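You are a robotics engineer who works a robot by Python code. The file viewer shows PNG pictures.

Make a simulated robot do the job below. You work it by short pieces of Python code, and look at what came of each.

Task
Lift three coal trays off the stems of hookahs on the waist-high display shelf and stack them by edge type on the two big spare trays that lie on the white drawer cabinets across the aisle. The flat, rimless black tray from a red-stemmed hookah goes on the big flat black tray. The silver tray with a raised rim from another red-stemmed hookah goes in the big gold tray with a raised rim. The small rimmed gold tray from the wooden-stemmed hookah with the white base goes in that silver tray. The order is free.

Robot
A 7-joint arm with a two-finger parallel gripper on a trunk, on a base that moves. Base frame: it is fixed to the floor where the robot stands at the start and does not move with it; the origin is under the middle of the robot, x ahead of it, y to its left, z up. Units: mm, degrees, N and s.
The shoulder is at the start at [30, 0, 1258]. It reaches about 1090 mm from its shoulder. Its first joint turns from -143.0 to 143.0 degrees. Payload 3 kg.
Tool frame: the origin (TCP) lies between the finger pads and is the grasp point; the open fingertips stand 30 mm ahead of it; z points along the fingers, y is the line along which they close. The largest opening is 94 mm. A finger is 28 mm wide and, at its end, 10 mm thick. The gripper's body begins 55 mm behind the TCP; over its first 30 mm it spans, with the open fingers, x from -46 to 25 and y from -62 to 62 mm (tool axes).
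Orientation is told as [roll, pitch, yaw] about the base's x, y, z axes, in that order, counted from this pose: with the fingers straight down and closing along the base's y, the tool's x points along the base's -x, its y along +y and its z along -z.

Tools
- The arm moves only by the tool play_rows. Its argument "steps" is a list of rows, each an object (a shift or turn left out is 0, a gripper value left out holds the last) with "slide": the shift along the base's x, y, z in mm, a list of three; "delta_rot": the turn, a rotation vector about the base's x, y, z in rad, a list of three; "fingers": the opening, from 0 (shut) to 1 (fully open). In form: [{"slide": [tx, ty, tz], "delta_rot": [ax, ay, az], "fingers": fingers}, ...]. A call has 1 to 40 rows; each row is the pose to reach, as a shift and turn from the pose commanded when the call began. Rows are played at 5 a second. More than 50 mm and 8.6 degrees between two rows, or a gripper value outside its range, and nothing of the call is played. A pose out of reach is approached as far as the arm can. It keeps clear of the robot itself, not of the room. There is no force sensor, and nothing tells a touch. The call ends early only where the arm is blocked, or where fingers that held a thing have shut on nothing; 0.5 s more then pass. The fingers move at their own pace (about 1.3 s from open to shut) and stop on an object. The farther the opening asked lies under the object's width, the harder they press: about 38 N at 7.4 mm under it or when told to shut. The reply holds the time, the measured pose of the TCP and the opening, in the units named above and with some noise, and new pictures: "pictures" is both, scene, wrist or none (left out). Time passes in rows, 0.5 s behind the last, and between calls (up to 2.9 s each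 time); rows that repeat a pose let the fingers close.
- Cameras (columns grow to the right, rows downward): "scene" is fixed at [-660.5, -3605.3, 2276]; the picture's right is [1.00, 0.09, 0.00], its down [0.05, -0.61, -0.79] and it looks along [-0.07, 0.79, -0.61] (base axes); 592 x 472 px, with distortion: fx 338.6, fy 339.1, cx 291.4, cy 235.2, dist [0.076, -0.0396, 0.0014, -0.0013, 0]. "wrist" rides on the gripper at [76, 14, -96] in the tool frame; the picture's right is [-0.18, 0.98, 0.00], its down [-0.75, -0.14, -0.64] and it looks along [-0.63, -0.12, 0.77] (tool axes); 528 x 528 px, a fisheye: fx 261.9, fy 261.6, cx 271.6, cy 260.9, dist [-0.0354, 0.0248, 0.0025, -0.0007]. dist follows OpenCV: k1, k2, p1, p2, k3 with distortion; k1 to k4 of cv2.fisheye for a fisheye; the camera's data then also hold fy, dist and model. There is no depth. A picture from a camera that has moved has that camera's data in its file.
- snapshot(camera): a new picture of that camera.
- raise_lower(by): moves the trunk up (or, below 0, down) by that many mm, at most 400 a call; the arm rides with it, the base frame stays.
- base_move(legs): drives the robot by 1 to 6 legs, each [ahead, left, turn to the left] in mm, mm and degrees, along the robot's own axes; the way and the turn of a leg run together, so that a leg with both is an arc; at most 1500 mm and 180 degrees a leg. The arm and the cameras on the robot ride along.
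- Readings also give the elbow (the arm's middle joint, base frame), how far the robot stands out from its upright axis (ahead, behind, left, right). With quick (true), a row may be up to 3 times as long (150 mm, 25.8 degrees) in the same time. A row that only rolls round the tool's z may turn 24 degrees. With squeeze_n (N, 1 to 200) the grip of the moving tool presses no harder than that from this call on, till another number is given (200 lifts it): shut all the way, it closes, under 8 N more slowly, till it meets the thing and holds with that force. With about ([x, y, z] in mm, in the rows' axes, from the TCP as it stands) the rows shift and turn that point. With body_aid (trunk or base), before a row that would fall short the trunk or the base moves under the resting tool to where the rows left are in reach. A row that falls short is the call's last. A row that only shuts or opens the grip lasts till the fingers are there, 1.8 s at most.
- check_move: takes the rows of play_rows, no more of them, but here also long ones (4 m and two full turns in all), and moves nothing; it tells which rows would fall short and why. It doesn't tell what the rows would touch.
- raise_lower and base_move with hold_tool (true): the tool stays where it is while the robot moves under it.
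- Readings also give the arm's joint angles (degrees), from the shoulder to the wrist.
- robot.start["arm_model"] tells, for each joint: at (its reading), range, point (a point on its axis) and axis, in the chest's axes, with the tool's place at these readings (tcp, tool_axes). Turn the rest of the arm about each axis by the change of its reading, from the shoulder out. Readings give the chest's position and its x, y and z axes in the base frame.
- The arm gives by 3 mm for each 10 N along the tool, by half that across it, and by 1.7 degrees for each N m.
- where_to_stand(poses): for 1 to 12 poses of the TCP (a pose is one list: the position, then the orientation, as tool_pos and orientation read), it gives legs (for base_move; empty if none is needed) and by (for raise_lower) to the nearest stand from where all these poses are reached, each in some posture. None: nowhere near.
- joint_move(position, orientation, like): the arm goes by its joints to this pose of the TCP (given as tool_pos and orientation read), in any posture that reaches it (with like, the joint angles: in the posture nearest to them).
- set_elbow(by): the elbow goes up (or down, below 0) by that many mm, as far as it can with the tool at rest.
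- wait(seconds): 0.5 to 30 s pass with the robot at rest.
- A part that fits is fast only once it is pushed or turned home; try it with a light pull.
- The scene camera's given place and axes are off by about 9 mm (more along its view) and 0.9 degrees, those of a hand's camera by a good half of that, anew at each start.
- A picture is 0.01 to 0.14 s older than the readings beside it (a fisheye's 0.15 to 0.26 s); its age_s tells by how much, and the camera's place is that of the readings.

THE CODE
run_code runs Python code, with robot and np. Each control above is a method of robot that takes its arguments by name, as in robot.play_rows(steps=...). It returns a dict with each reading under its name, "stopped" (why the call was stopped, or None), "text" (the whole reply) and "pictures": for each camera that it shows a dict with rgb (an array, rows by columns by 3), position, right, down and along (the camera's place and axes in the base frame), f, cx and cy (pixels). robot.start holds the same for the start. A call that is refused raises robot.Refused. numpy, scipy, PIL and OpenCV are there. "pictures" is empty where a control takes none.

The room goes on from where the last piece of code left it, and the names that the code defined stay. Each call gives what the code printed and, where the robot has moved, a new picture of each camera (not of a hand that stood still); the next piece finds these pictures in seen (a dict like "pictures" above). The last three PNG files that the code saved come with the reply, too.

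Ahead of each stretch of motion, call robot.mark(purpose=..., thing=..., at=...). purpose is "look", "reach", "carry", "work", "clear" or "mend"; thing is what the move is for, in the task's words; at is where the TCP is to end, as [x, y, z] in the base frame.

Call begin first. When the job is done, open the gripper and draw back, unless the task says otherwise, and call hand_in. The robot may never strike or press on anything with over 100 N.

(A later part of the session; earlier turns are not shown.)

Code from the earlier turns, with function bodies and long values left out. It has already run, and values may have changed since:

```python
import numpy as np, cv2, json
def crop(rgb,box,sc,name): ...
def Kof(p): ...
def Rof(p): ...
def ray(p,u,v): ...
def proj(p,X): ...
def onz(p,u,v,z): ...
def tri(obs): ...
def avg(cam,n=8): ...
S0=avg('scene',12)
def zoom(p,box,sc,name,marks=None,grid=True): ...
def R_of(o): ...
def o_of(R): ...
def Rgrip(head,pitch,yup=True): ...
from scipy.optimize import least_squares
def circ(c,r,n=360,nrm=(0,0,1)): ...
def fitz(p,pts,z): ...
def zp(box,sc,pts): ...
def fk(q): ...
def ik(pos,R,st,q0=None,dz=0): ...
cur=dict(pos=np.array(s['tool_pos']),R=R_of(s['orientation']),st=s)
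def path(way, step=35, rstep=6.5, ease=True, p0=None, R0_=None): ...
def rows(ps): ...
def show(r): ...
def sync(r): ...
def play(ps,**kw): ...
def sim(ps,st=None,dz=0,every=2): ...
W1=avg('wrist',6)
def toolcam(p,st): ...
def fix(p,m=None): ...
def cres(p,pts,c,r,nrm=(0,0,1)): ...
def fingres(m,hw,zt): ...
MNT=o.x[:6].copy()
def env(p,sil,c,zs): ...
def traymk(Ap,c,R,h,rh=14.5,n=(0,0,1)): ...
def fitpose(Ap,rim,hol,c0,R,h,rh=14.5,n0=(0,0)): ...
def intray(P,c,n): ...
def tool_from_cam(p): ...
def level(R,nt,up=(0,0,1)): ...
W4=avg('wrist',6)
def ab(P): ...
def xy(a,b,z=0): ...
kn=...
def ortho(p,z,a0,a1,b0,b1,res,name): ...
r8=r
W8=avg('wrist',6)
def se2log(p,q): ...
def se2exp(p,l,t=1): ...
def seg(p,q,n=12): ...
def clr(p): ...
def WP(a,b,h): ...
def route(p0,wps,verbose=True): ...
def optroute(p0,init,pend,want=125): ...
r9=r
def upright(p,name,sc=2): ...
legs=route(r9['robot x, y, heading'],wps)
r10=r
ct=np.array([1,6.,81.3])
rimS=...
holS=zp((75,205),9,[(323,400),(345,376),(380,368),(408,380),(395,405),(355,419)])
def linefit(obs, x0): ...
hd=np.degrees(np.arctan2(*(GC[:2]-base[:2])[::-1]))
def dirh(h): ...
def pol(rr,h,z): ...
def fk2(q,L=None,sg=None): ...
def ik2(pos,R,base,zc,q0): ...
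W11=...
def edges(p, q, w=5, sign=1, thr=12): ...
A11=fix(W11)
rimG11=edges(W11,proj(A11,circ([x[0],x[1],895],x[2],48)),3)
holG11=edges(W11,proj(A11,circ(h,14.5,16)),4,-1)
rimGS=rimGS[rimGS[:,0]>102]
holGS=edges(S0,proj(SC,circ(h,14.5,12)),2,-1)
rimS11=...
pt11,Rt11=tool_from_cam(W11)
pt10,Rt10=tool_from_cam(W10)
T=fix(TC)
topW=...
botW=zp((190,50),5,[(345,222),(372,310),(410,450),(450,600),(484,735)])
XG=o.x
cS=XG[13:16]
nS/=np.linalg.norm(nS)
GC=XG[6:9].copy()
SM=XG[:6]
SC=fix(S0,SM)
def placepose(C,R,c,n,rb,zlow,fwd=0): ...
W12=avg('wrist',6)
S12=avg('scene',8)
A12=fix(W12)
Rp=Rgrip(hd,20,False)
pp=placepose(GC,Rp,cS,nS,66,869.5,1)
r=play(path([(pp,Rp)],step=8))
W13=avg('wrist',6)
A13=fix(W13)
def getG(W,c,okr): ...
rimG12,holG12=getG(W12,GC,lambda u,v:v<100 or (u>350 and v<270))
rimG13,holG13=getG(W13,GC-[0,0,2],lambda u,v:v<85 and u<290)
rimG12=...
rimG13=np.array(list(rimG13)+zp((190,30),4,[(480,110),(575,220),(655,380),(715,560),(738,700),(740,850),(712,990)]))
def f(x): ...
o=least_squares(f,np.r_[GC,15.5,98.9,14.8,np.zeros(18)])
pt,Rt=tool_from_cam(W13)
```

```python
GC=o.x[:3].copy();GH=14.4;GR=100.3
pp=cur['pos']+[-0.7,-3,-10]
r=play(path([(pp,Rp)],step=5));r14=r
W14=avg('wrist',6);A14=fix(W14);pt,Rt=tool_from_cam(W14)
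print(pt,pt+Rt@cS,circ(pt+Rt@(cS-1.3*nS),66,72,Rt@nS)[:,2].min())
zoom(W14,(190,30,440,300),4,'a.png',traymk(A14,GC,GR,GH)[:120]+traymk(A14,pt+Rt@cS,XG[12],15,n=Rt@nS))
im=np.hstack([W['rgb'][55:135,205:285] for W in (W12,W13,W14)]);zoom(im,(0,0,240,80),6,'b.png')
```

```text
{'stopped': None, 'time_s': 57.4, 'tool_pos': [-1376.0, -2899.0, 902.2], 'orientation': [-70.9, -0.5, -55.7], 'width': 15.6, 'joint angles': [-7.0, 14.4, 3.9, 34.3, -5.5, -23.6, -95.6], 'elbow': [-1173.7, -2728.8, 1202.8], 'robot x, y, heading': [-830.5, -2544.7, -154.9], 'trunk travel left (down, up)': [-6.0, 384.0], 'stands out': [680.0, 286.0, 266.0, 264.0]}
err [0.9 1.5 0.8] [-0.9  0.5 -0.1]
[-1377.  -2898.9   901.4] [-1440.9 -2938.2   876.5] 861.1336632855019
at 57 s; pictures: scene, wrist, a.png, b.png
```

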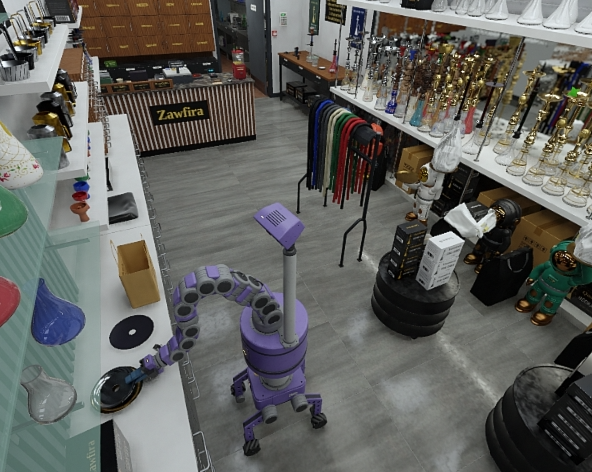

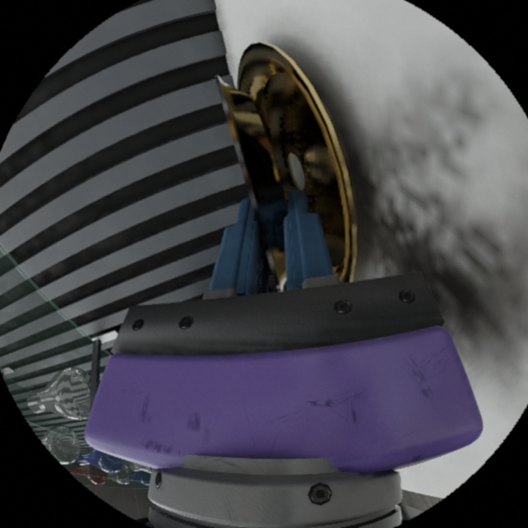

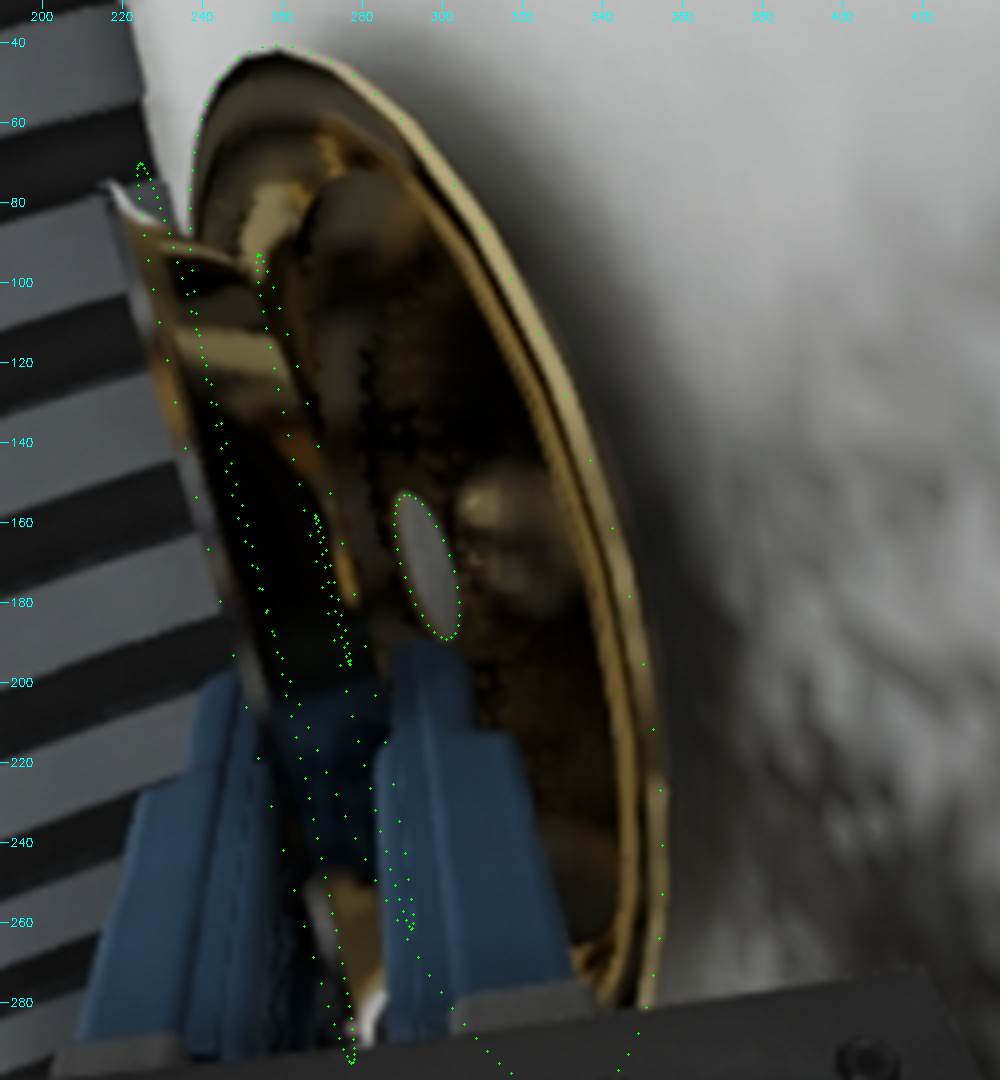

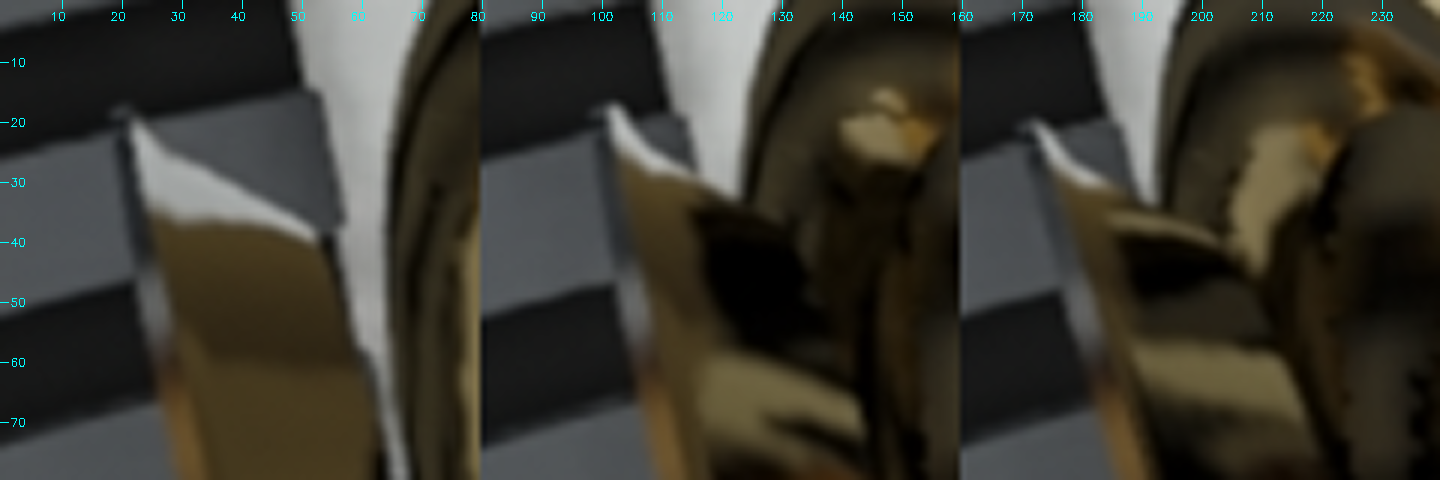

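```python
def release_rows(p0,R0_,w0,hd,zlow,sched):
    L0=p0+R0_@[0,w0/2,30];ps=[]
    for th,s_,w,fcmd,dz in sched:
        R=Rgrip(hd,th,False);p=L0+s_*dirh(hd)-R@[0,w/2,30];p[2]=zlow+dz-(R@[0,w/2+10.5,28])[2]
        ps.append((p,R,None if fcmd is None else fcmd/94))
    return ps
sched=[(20,0,25,None,0),(22,0,35,36,0),(27,-1,36,36,0),(33,-2,36,36,0),(39,-5,36,36,0),(42,-10,36,36,0),(42,-16,36,36,0),(42,-22,36,36,0),(42,-28,36,36,0),(42,-34,36,36,0),(42,-42,36,36,1),(42,-54,36,36,6),(42,-66,36,36,16),(42,-72,36,36,24)]
ps=release_rows(cur['pos'],cur['R'],15.7,hd,875,sched)
t=robot.check_move(steps=rows(ps))['text'];print(t,ps[0][0],ps[-1][0])
if t.startswith('every'):
    robot.mark(purpose='clear',thing='silver tray with a raised rim',at=list(ps[-1][0]))
    r=play(ps);r15=r
    W15=avg('wrist',6);A15=fix(W15);S15=avg('scene',8)
    zoom(W15,(130,30,380,300),4,'a.png',traymk(A15,GC,GR,GH)[:120]);zoom(S15,(70,320,190,440),8,'b.png')
```

```text
every row is in reach [-1378.2 -2901.4   906.2] [-1330.1 -2868.4   938.9]
{'stopped': None, 'time_s': 60.8, 'tool_pos': [-1330.6, -2866.9, 940.8], 'orientation': [-48.0, -0.1, -55.5], 'width': 35.3, 'joint angles': [-7.1, 8.4, 2.3, 33.8, -0.4, -9.5, -95.3], 'elbow': [-1116.3, -2709.4, 1306.1], 'robot x, y, heading': [-830.5, -2544.7, -154.9], 'trunk travel left (down, up)': [-6.0, 384.0], 'stands out': [632.0, 286.0, 266.0, 264.0]}
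err [-0.5  1.5  1.9] [-0.1 -0.1  0.1]
at 61 s; pictures: scene, wrist, a.png, b.png
```

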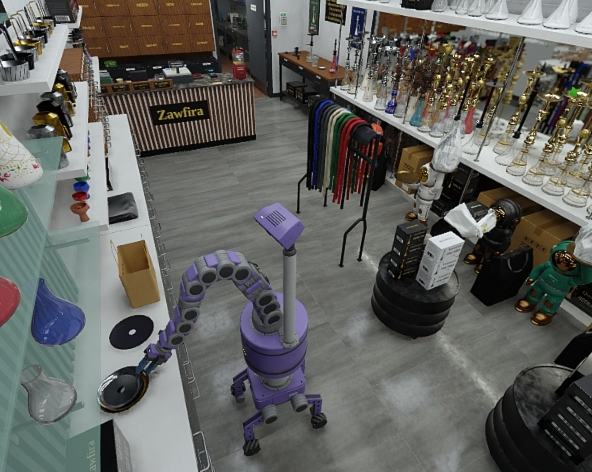

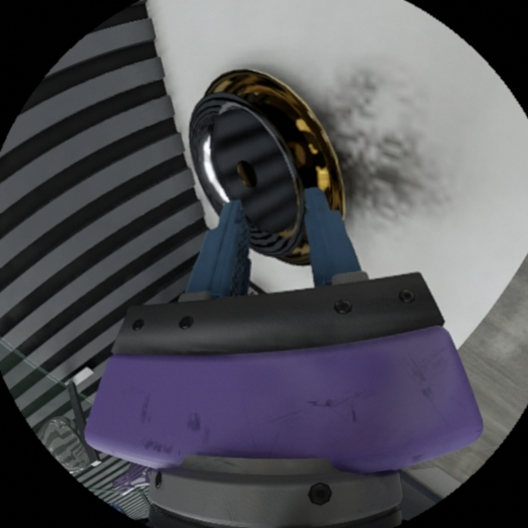

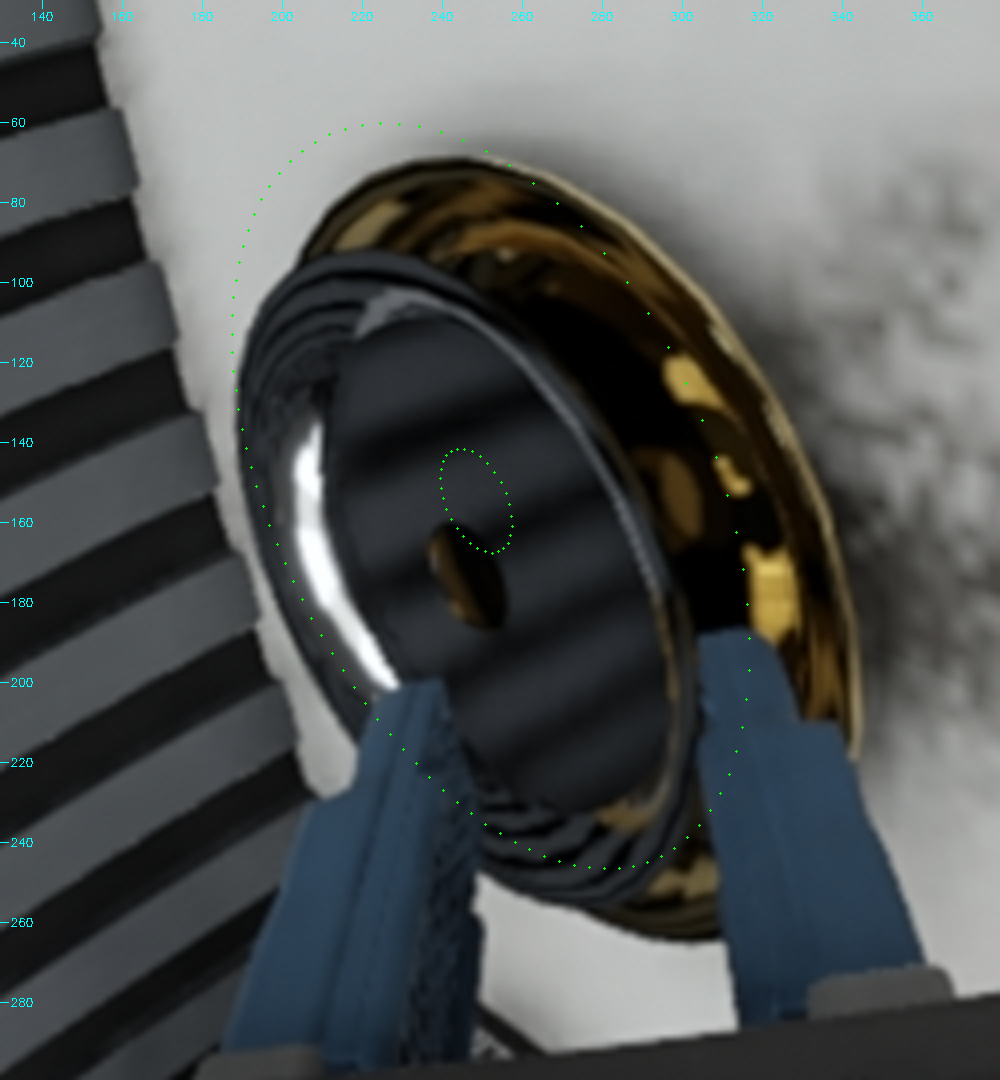

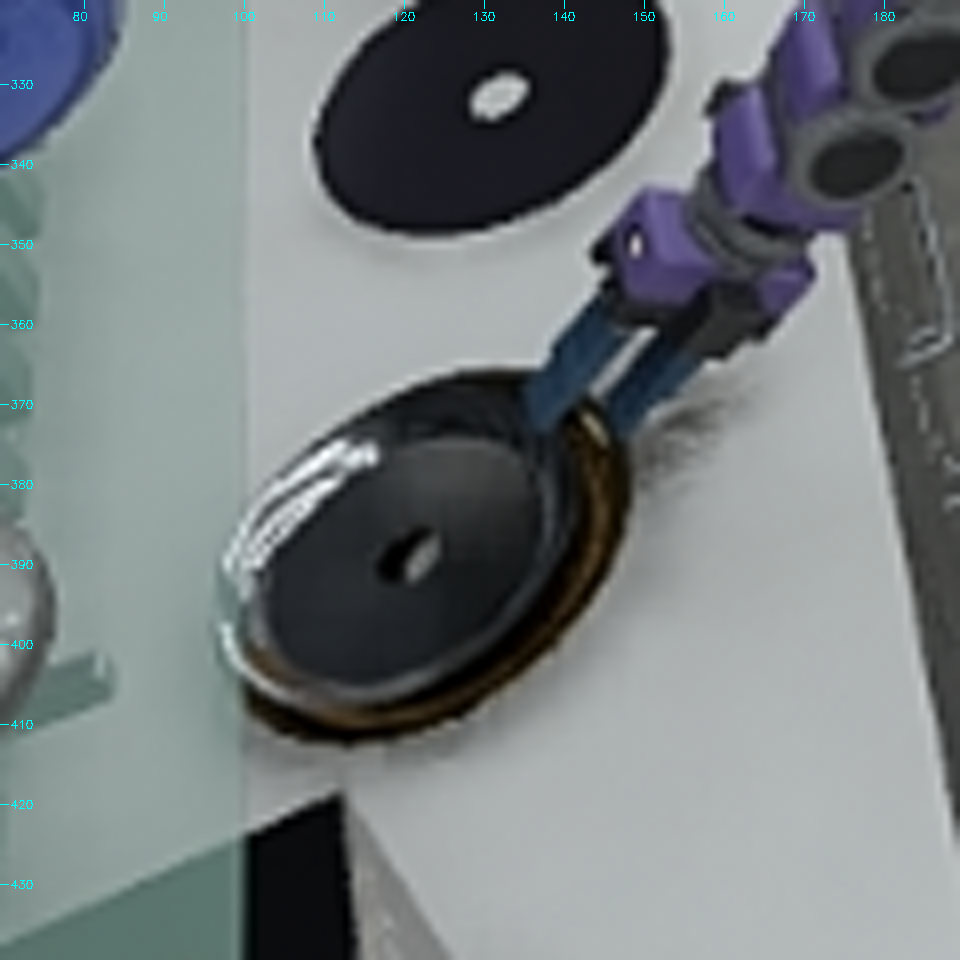

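```python
b=(130,30)
g15=zp(b,4,[(302,255),(335,200),(385,168),(450,157),(520,167),(600,205),(680,275),(760,375),(825,510),(858,640),(862,740),(715,939),(660,938),(600,917)])
s15=zp(b,4,[(238,410),(248,335),(275,283),(320,257),(370,250),(440,267),(520,325),(600,430),(660,545),(695,670),(692,780),(665,860),(625,898),(570,905),(490,877),(355,735),(300,650),(255,530)])
h15=zp(b,4,[(428,545),(445,523),(480,545),(505,590),(498,626),(470,622),(440,585)])
sS=zp((70,320),8,[(222,590),(240,535),(300,455),(380,400),(460,372),(520,372),(580,450),(575,520),(530,600),(460,665),(380,700),(310,702),(255,680),(227,640)])
gS=zp((70,320),8,[(600,412),(628,470),(622,545),(580,625),(510,695),(430,735),(350,745),(290,733),(250,705)])
def f(x):
    n=np.array([x[5],x[6],1.]);n/=np.linalg.norm(n);g=[x[0],x[1],GC[2]+GH];c=x[2:5];Rs=x[7]
    return np.r_[cres(A15,g15,g,GR),cres(A15,s15,c+14.2*n,Rs,n),cres(A15,h15,c,14.5,n),(Rs-85.5)/.7,cres(SC,sS,c+14.2*n+x[8:11],Rs,n)*2,cres(SC,gS,g+x[8:11],GR)*2,x[8:11]/2]
o=least_squares(f,np.r_[GC[:2]-25*dirh(hd)[:2],GC-20*dirh(hd)+[0,0,12],.001,.001,85.5,0,0,0]);x=o.x
print('gold',x[:2],'moved',x[:2]-GC[:2],np.linalg.norm(x[:2]-GC[:2]),'silver',x[2:5],'rel',x[2:4]-x[:2],'tilt',np.degrees(x[5:7]),x[7:]);print(o.fun)
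GC2=np.r_[x[:2],GC[2]];SV=x[2:5].copy()
zoom(W15,(130,30,380,300),4,'a.png',traymk(A15,GC2,GR,GH)[:90]+traymk(A15,SV,x[7],14.2,n=[x[5],x[6],1])[:120])
```

```text
gold [-1413.5 -2935.9] moved [26.8  3. ] 26.946470946574625 silver [-1420.5 -2939.1   875.4] rel [-7.  -3.2] tilt [0.3 0.2] [84.7 -0.5  3.7  1.9]
[-0.3  0.7  0.2 -0.3 -0.   0.1 -0.5 -0.   0.1  0.6  1.  -0.2  0.  -0.2
 -0.3 -0.4 -0.5 -1.7 -1.2  0.3  0.8  0.2  0.7  0.9 -0.9 -1.4 -1.  -0.8
  0.4 -0.5  0.4 -0.   0.6 -0.7 -1.4 -0.4 -0.1 -0.2 -0.  -1.1 -0.1 -0.5
 -0.3  0.3  2.1  3.8  0.3 -0.2 -0.2  0.7  0.9  0.3  0.4  0.1 -2.8 -2.1
 -0.8  0.2  1.3  1.  -0.4 -1.1 -1.6 -0.2  1.9  0.9]
at 61 s; pictures: a.png
```

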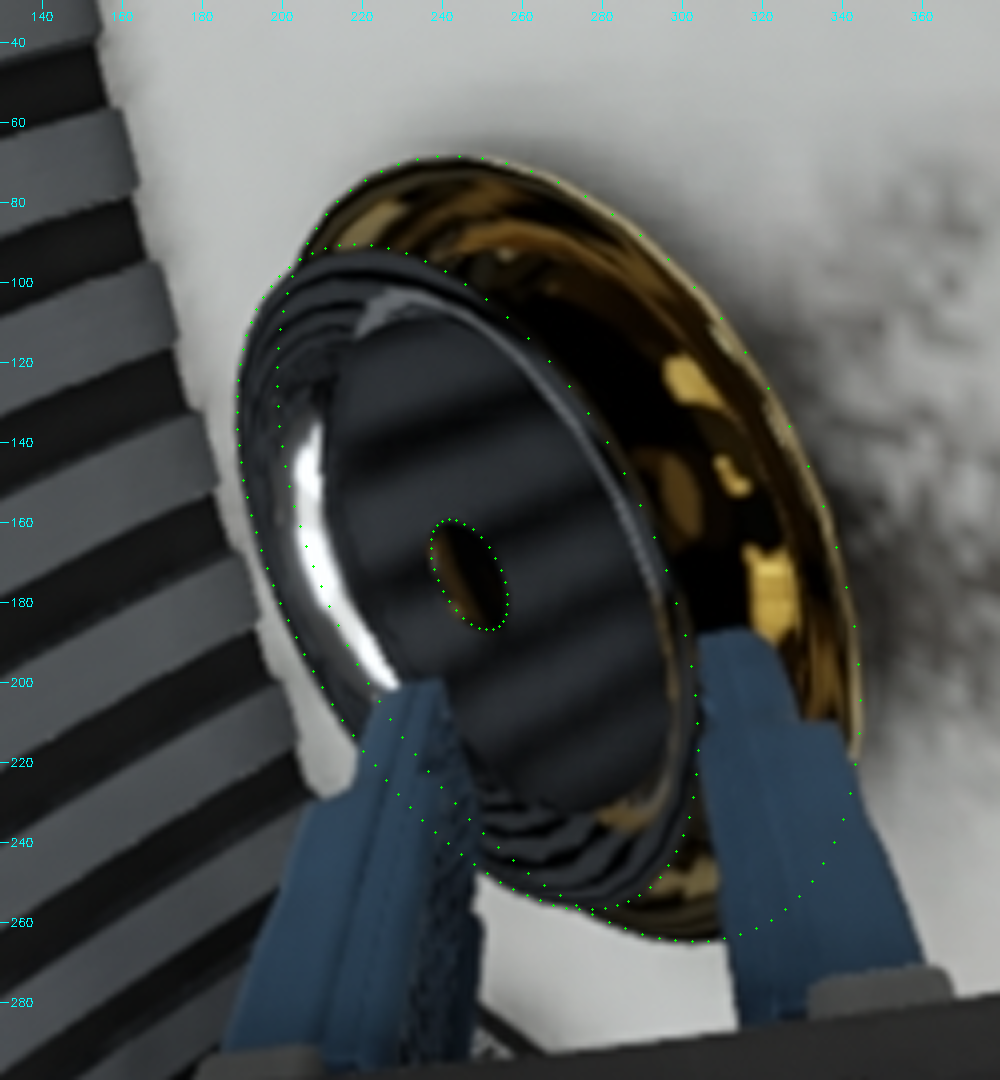

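```python
hist=[(r8['robot x, y, heading'],[[5,-66,-39.2],[-816,0,4.7]],r9['robot x, y, heading']),(r9['robot x, y, heading'],legs,r10['robot x, y, heading'])]
def simlegs(p,ls,k):
    p=np.array(p,float)
    for l in ls:p=se2exp(p,np.array(l)*k)
    return p
def fitk():
    o=least_squares(lambda k:np.concatenate([(simlegs(a,l,k)-b)*[1,1,15] for a,l,b in hist]+[(k-1)*100]),[1,1,1]);print(o.x*100,o.fun);return o.x
KK=fitk()
im=np.hstack([W1['rgb'][0:100,110:200],W4['rgb'][0:100,65:155],W8['rgb'][0:100,260:350]]);zoom(im,(0,0,270,100),6,'a.png')
zoom(W1,(120,0,200,90),12,'b.png');zoom(W4,(65,0,155,95),12,'c.png')
```

```text
[ 99.9  99.8 103.3] [-2.5 -6.9 18.9 -2.5 -0.3 -2.7 -0.1 -0.2  3.3]
at 61 s; pictures: a.png, b.png, c.png
```

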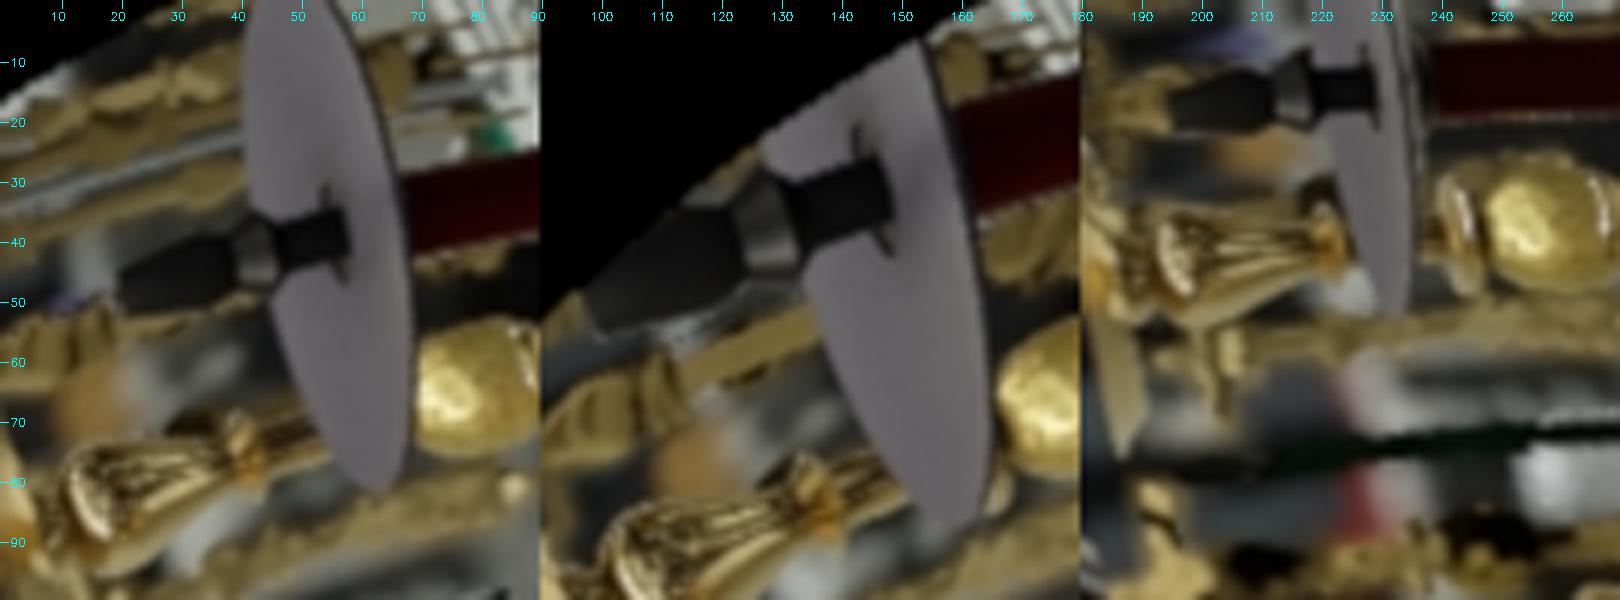

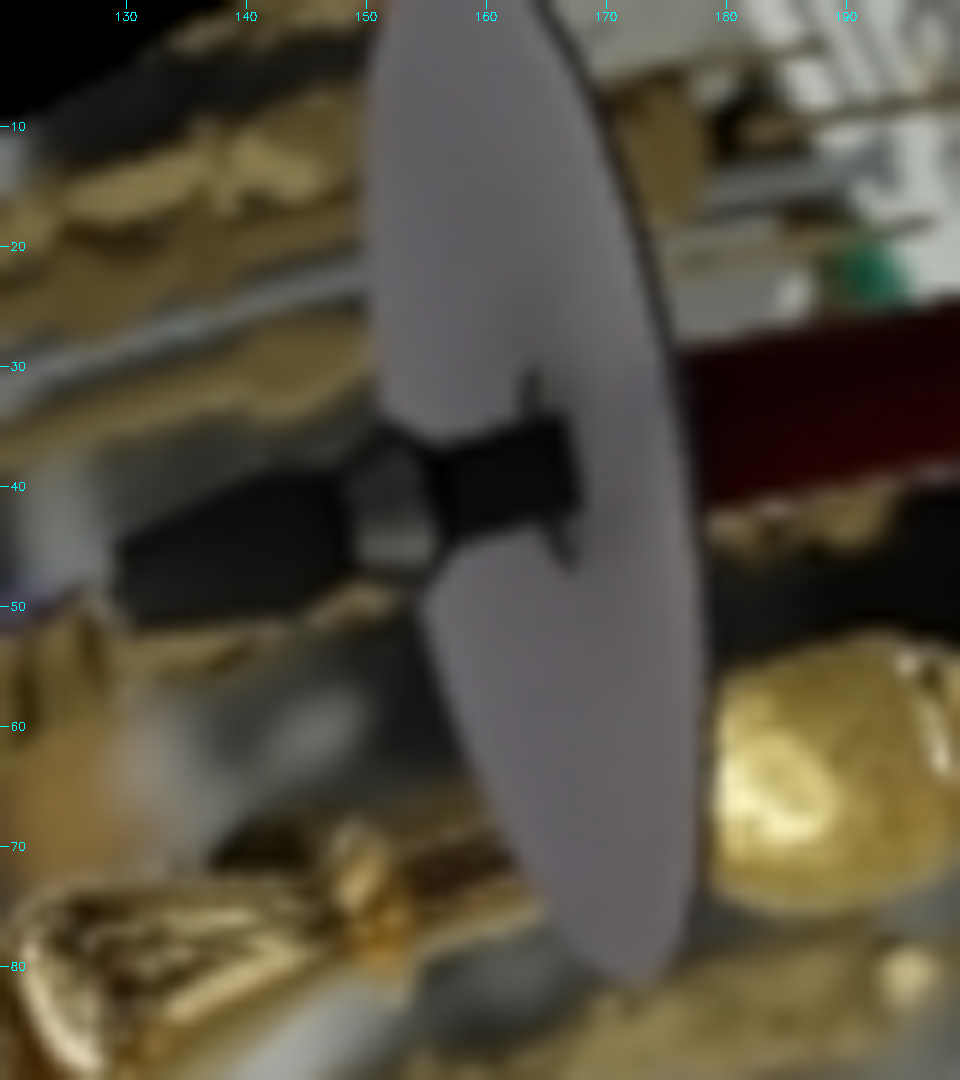

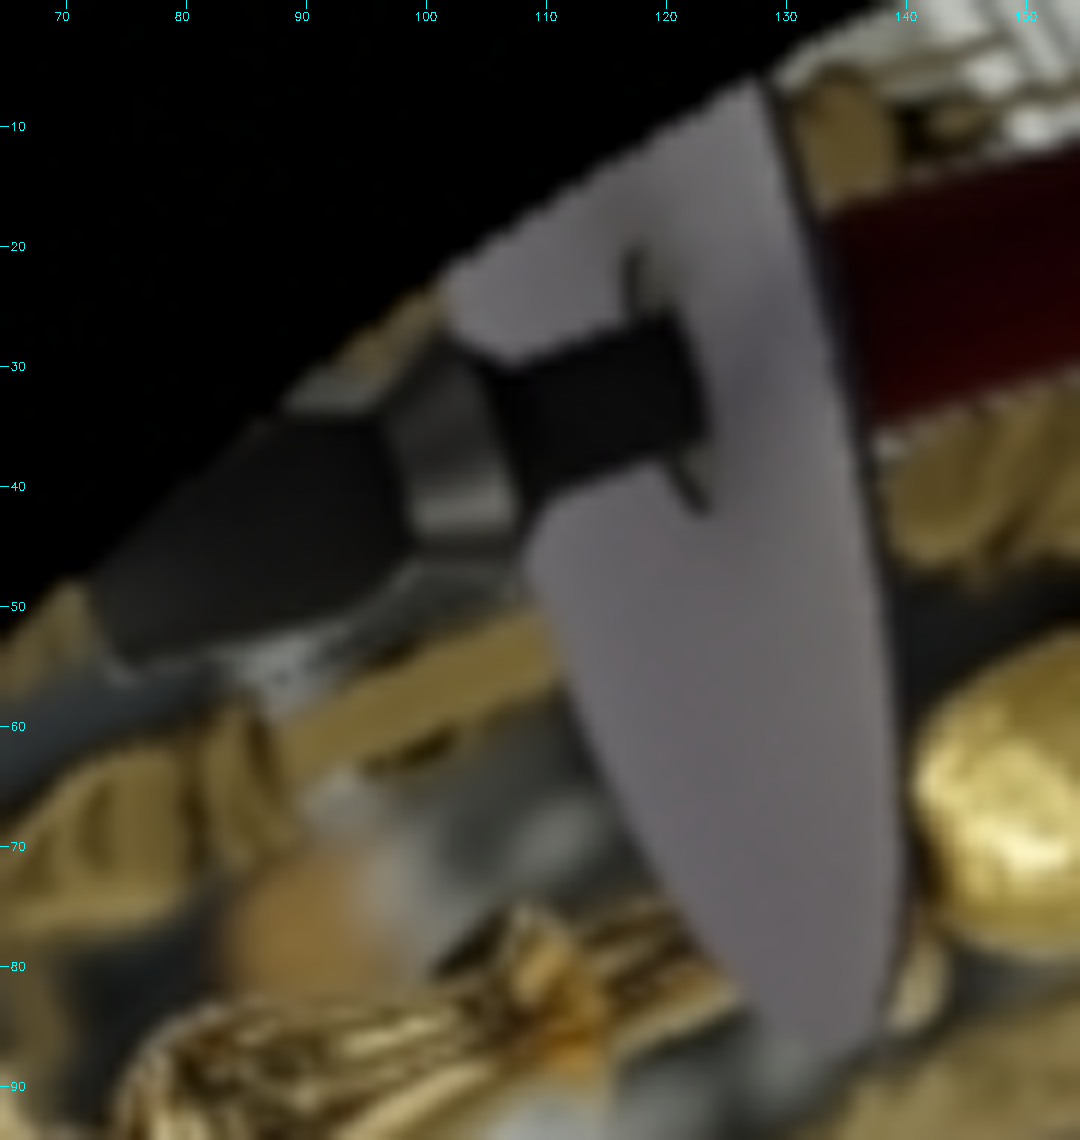

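```python
A1=fix(W1);A4=fix(W4)
bk1=zp((120,0),12,[(385,10),(366,150),(372,330),(418,600),(480,790),(545,915),(595,972),(635,987),(675,955),(698,840),(705,680),(690,490),(660,330),(610,160),(535,10)])
bk4=zp((65,0),12,[(440,290),(525,570),(580,730),(660,885),(745,1010),(870,1040),(900,920),(900,750),(878,570),(840,380),(770,120)])
bkS=zp((450,60),16,[(568,376),(620,350),(690,352),(780,368),(850,392),(868,410),(820,428),(740,428),(650,412),(590,394)])
o=least_squares(lambda x:np.r_[cres(A1,bk1,x[:3],x[3]),cres(A4,bk4,x[:3],x[3]),cres(SC,bkS,x[:3],x[3]),(x[:2]-[859.6,-185])/5],[860,-185,1428,90]);print(o.x,o.fun);BK=o.x
sync(r15);base=np.array(r15['robot x, y, heading']);hb=base[2]
robot.mark(purpose='reach',thing='flat black tray',at=[770,-170,1428])
ps=path([(pol(560,hb+13,1080),Rgrip(hb+13,36,False)),(pol(520,hb+21,1230),Rgrip(hb+21,20,False)),(pol(520,hb+28,1330),Rgrip(hb+28,5,False))],step=42)
t=robot.check_move(steps=rows(ps))['text'];print(t)
if t.startswith('every'):
    r=play(ps)
    r=robot.raise_lower(by=185);show(r)
    wps=[WP(-1650,-560,-97),WP(-1150,720,-85),WP(-400,705,-36)]
    lg=[[l[0],l[1],l[2]/KK[2]] for l in route(r['robot x, y, heading'],wps)]
```

```text
[ 861.7 -183.7 1430.1   74.5] [ 1.3  0.7  0.6  0.7  0.8  0.8  0.8  0.6 -0.1 -1.  -0.8 -0.4 -0.3 -0.3
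 -0.3 -1.8 -2.1 -1.3 -1.2 -0.5  0.5 -0.  -0.  -0.   0.   0.4 -0.   0.4
  0.3  0.  -0.1  0.2  0.1 -0.  -0.3 -0.2  0.4  0.3]
every row is in reach
{'stopped': None, 'time_s': 63.8, 'tool_pos': [-1139.6, -2962.1, 1328.8], 'orientation': [-84.9, -0.2, -36.9], 'width': 35.3, 'joint angles': [-31.1, -6.2, -1.3, 34.0, 6.0, -7.4, -92.7], 'elbow': [-879.0, -2605.9, 1444.9], 'robot x, y, heading': [-830.5, -2544.7, -154.9], 'trunk travel left (down, up)': [-6.0, 384.0], 'stands out': [492.0, 286.0, 269.0, 264.0]}
err [ 3.1 -1.6 -1.2] [-0.  -0.2  0. ]
{'stopped': None, 'time_s': 66.7, 'tool_pos': [-1140.5, -2962.3, 1512.8], 'orientation': [-84.9, -0.1, -36.9], 'width': 35.3, 'joint angles': [-31.0, -6.2, -1.0, 34.0, 6.5, -7.4, -93.8], 'elbow': [-879.1, -2607.3, 1629.0], 'robot x, y, heading': [-830.5, -2544.7, -154.9], 'trunk travel left (down, up)': [-191.0, 199.0], 'stands out': [492.0, 286.0, 269.0, 264.0]}
[ -855. -1089.    58.] {'cab': 162}
[-1364.  -184.    12.] {'rackfoot': 139, 'hoses': 148}
[ 36. 773.  49.] {'rackfoot': 149, 'hoses': 167, 'unknown': 146}
at 67 s; pictures: scene, wrist
```

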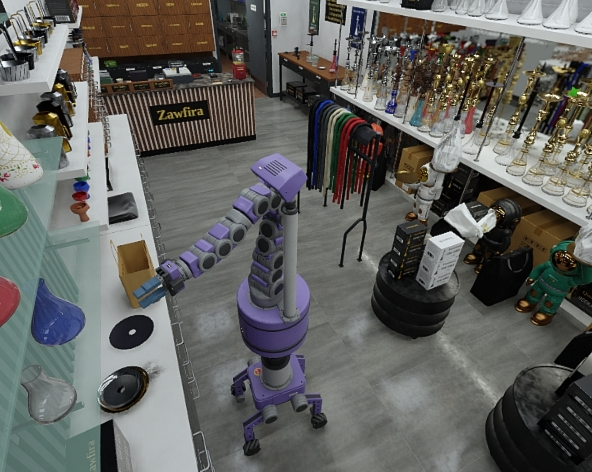

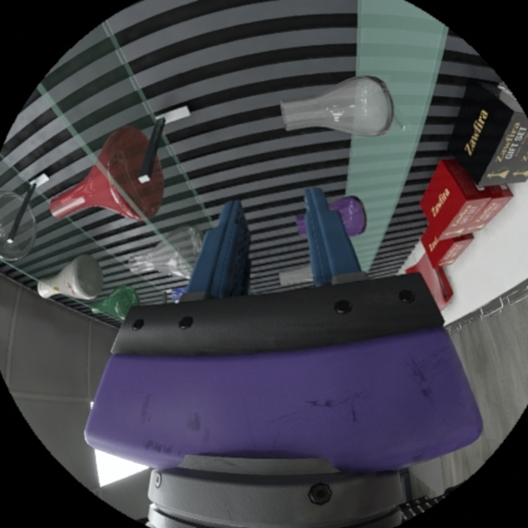

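```python
def drive(wps,minclr=60):
    global r
    for q in wps:
        p=r['robot x, y, heading'];l=se2log(np.array(p,float),q)
        c=min(min(clr(se2exp(np.array(p,float),l,t)).values()) for t in np.linspace(0.1,1,20))
        if c<minclr: print('too tight',c);break
        l[2]/=KK[2]
        r=robot.base_move(legs=[l]);hist.append((p,[l],r['robot x, y, heading']))
        print(np.round(l),'clr',int(c),'->',ab(r['robot x, y, heading']),'err',np.array(r['robot x, y, heading'])-q,r['time_s'],r['stopped'],r.get('cut short'),r['width'])
        if r['stopped']:break
    sync(r)
drive(wps);r16=r
W16=avg('wrist',10);S16=avg('scene',8)
upright(W16,'a.png')
```

```text
[ -855. -1089.    56.] clr 254 -> [-1654.9  -560.1   -97.4] err [-4.2 -2.4 -0.4] 73.8 None leg 1 35.3
[-1366.  -184.    12.] clr 141 -> [-1139.6   754.2   -84.4] err [-6.9 35.1  0.6] 81.0 None None 35.3
[ 75. 760.  47.] clr 146 -> [-396.2  686.5  -38.2] err [ 12.1 -14.6  -2.2] 85.7 None leg 1 35.3
at 86 s; pictures: scene, wrist, a.png
```

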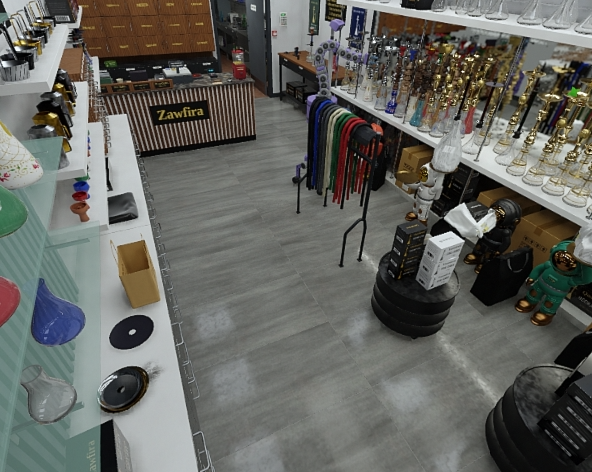

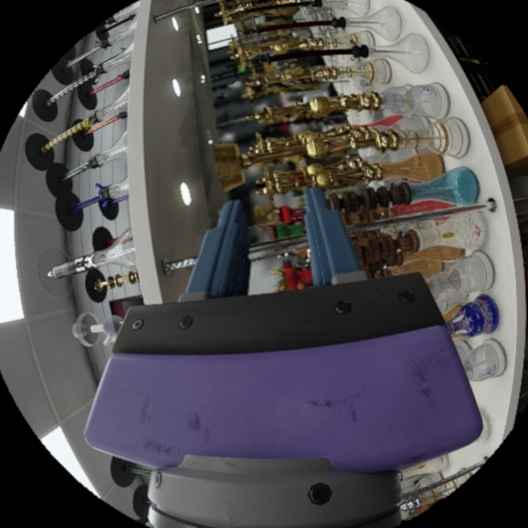

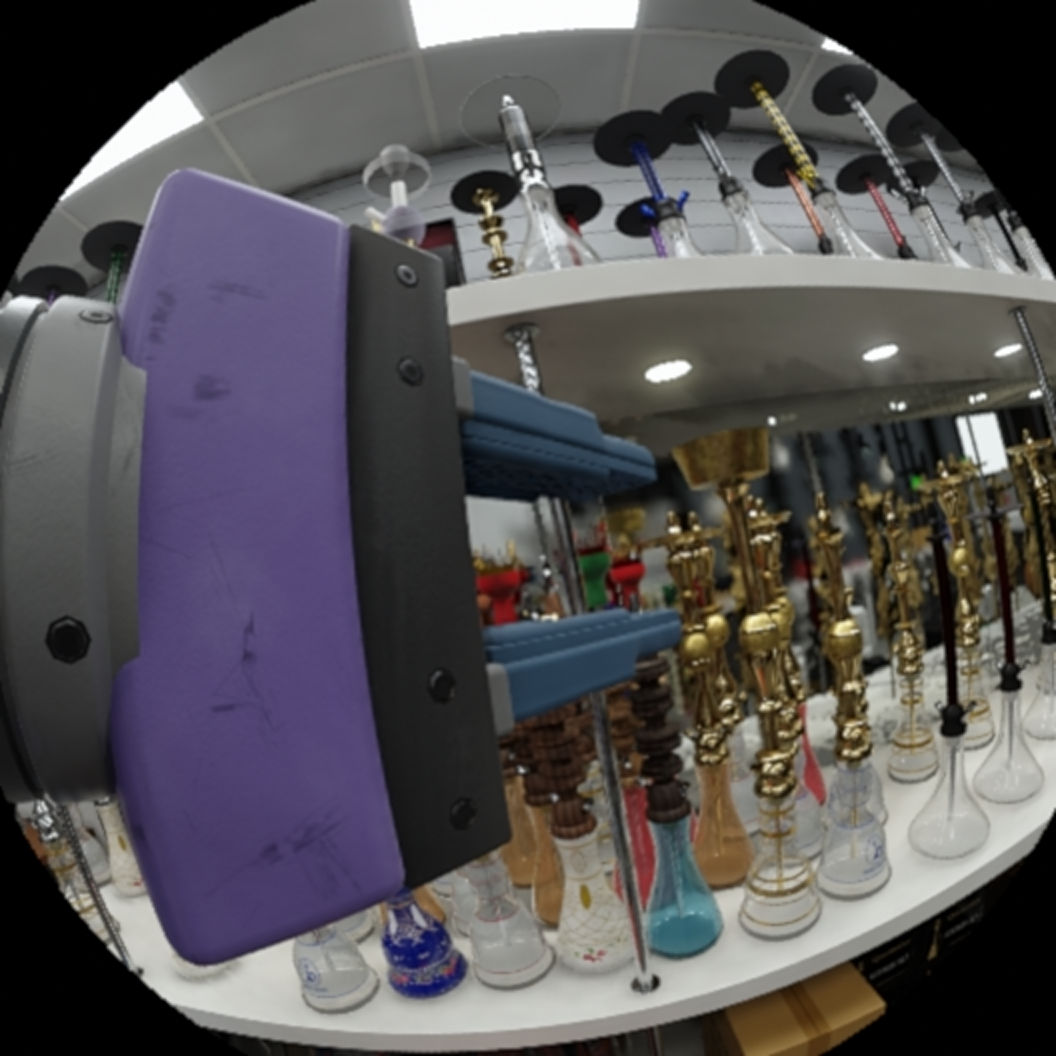

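```python
KK=fitk()
drive([WP(-60,-30,-37)]);r17=r
W17=avg('wrist',6);A17=fix(W17);show(r)
zoom(W17,(180,20,380,200),6,'a.png',traymk(A17,BK[:3],BK[3],0))
zoom(W16,(220,130,520,380),4,'b.png')
```

```text
[100.7  99.6 103. ] [ -8.2  -4.   20.3   1.7 -12.5   1.8  12.4   5.    3.8   8.2 -26.1  -9.5
 -14.   12.   31.1   0.7  -0.4   3. ]
[791.  10.   1.] clr 98 -> [-61.6 -25.1 -36.7] err [-3.7  3.6  0.3] 90.0 None None 35.3
{'stopped': None, 'time_s': 90.0, 'tool_pos': [468.7, -128.9, 1512.8], 'orientation': [-84.8, -0.1, 81.0], 'width': 35.3, 'joint angles': [-31.1, -6.2, -1.1, 34.0, 6.6, -7.4, -93.7], 'elbow': [32.2, -66.3, 1630.3], 'robot x, y, heading': [-42.6, -51.1, -36.7], 'trunk travel left (down, up)': [-190.0, 200.0], 'stands out': [492.0, 295.0, 270.0, 264.0]}
at 90 s; pictures: scene, wrist, a.png, b.png
```

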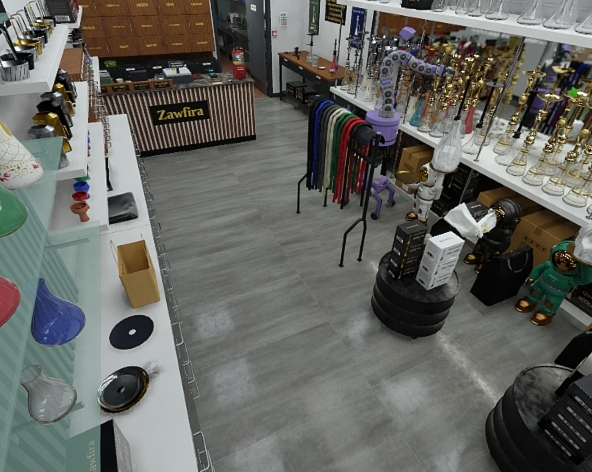

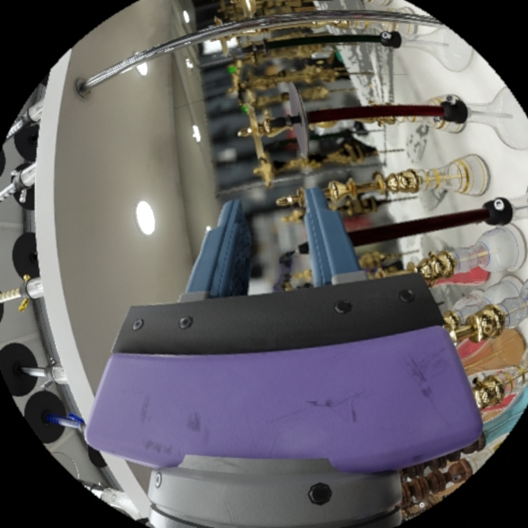

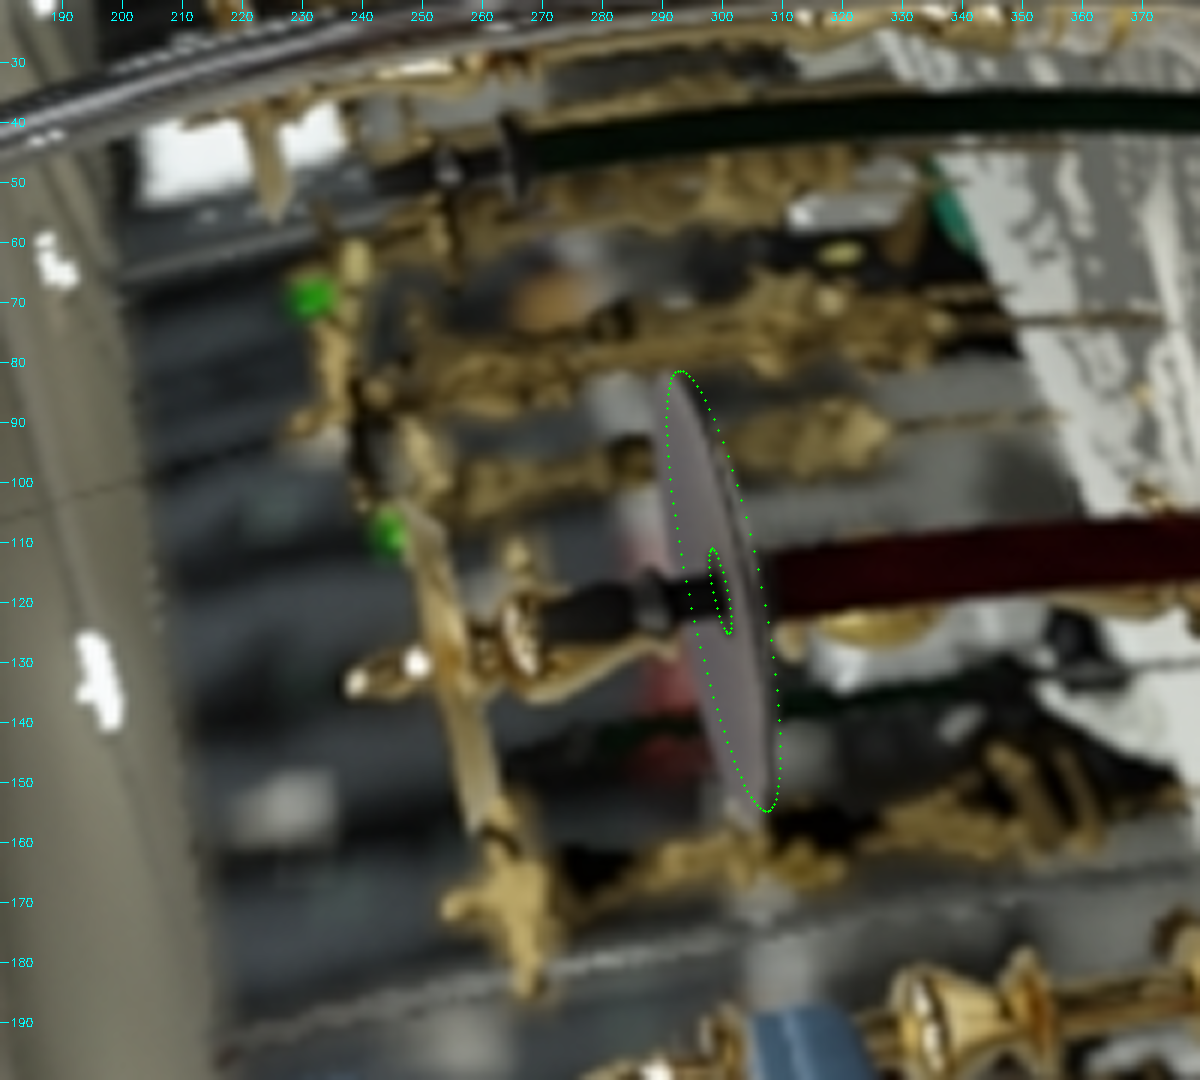

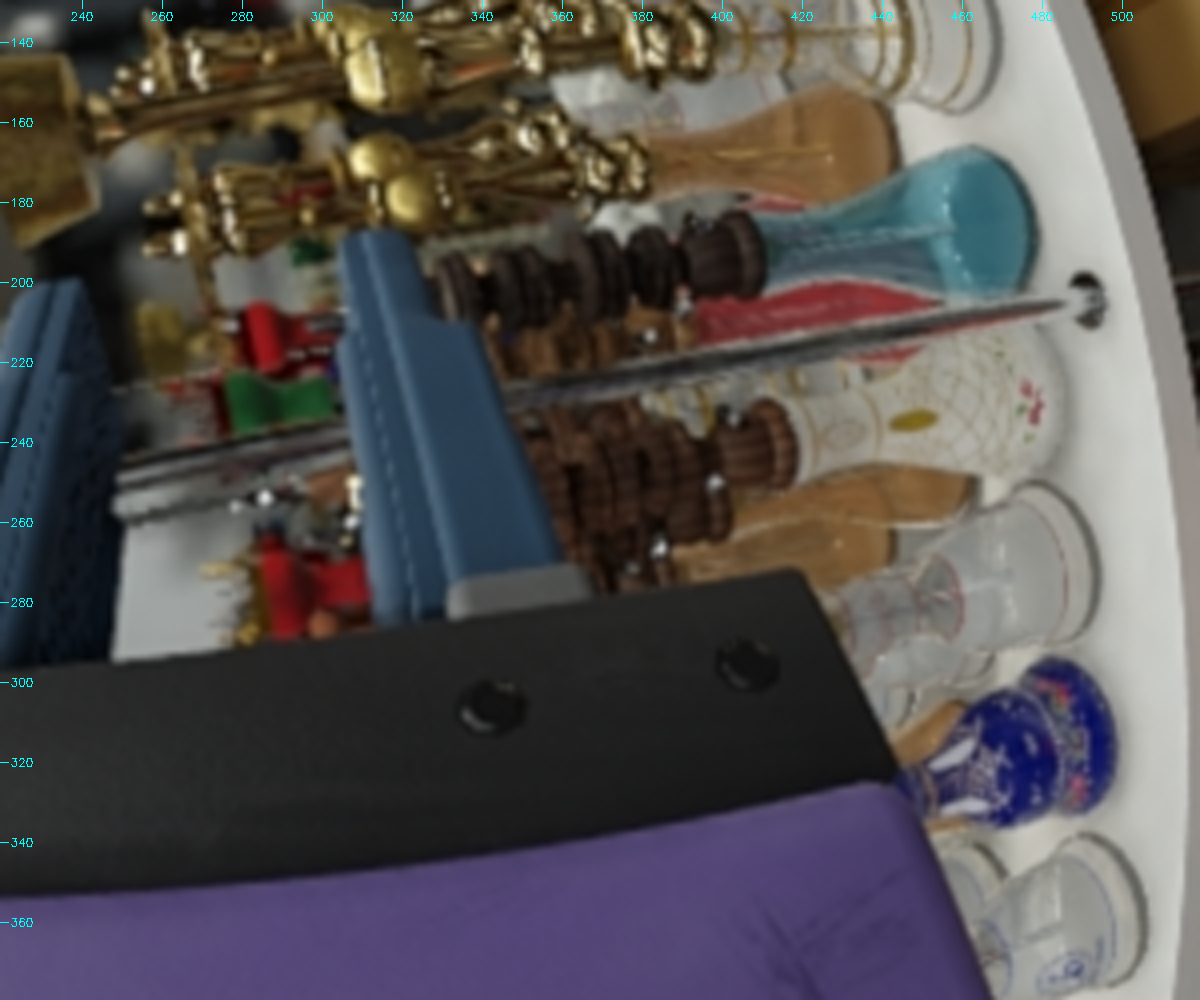

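```python
base=np.array(r17['robot x, y, heading']);hd=np.degrees(np.arctan2(*(BK[:2]-base[:2])[::-1]));print(hd)
Rb=Rgrip(hd,0,False);Cb=np.r_[BK[:2],1431.5]
robot.mark(purpose='reach',thing='flat black tray',at=list(Cb-86*dirh(hd)))
ps=path([(Cb-200*dirh(hd)+[0,0,14],Rb,0.32),(Cb-122*dirh(hd),Rb,0.32)],step=36)
t=robot.check_move(steps=rows(ps+[(Cb-86*dirh(hd)+[0,0,z],Rb,None) for z in (0,45,90)]))['text'];print(t)
if t.startswith('every'):
    r=play(ps);r18=r
    W18=avg('wrist',6);A18=fix(W18)
    zoom(W18,(190,60,340,280),6,'a.png',traymk(A18,BK[:3],BK[3],0));zoom(W18,(190,60,340,280),6,'b.png')
```

```text
-8.341739282299404
every row is in reach
{'stopped': None, 'time_s': 92.5, 'tool_pos': [740.8, -165.2, 1431.5], 'orientation': [-89.9, 0.0, 81.9], 'width': 29.8, 'joint angles': [-29.7, 10.0, -0.1, 22.9, 2.3, -10.5, -91.8], 'elbow': [304.7, -105.8, 1539.8], 'robot x, y, heading': [-42.8, -50.9, -36.7], 'trunk travel left (down, up)': [-190.0, 200.0], 'stands out': [730.0, 295.0, 403.0, 264.0]}
err [-0.2  0.8  0. ] [0.  0.1 0.2]
at 93 s; pictures: scene, wrist, a.png, b.png
```

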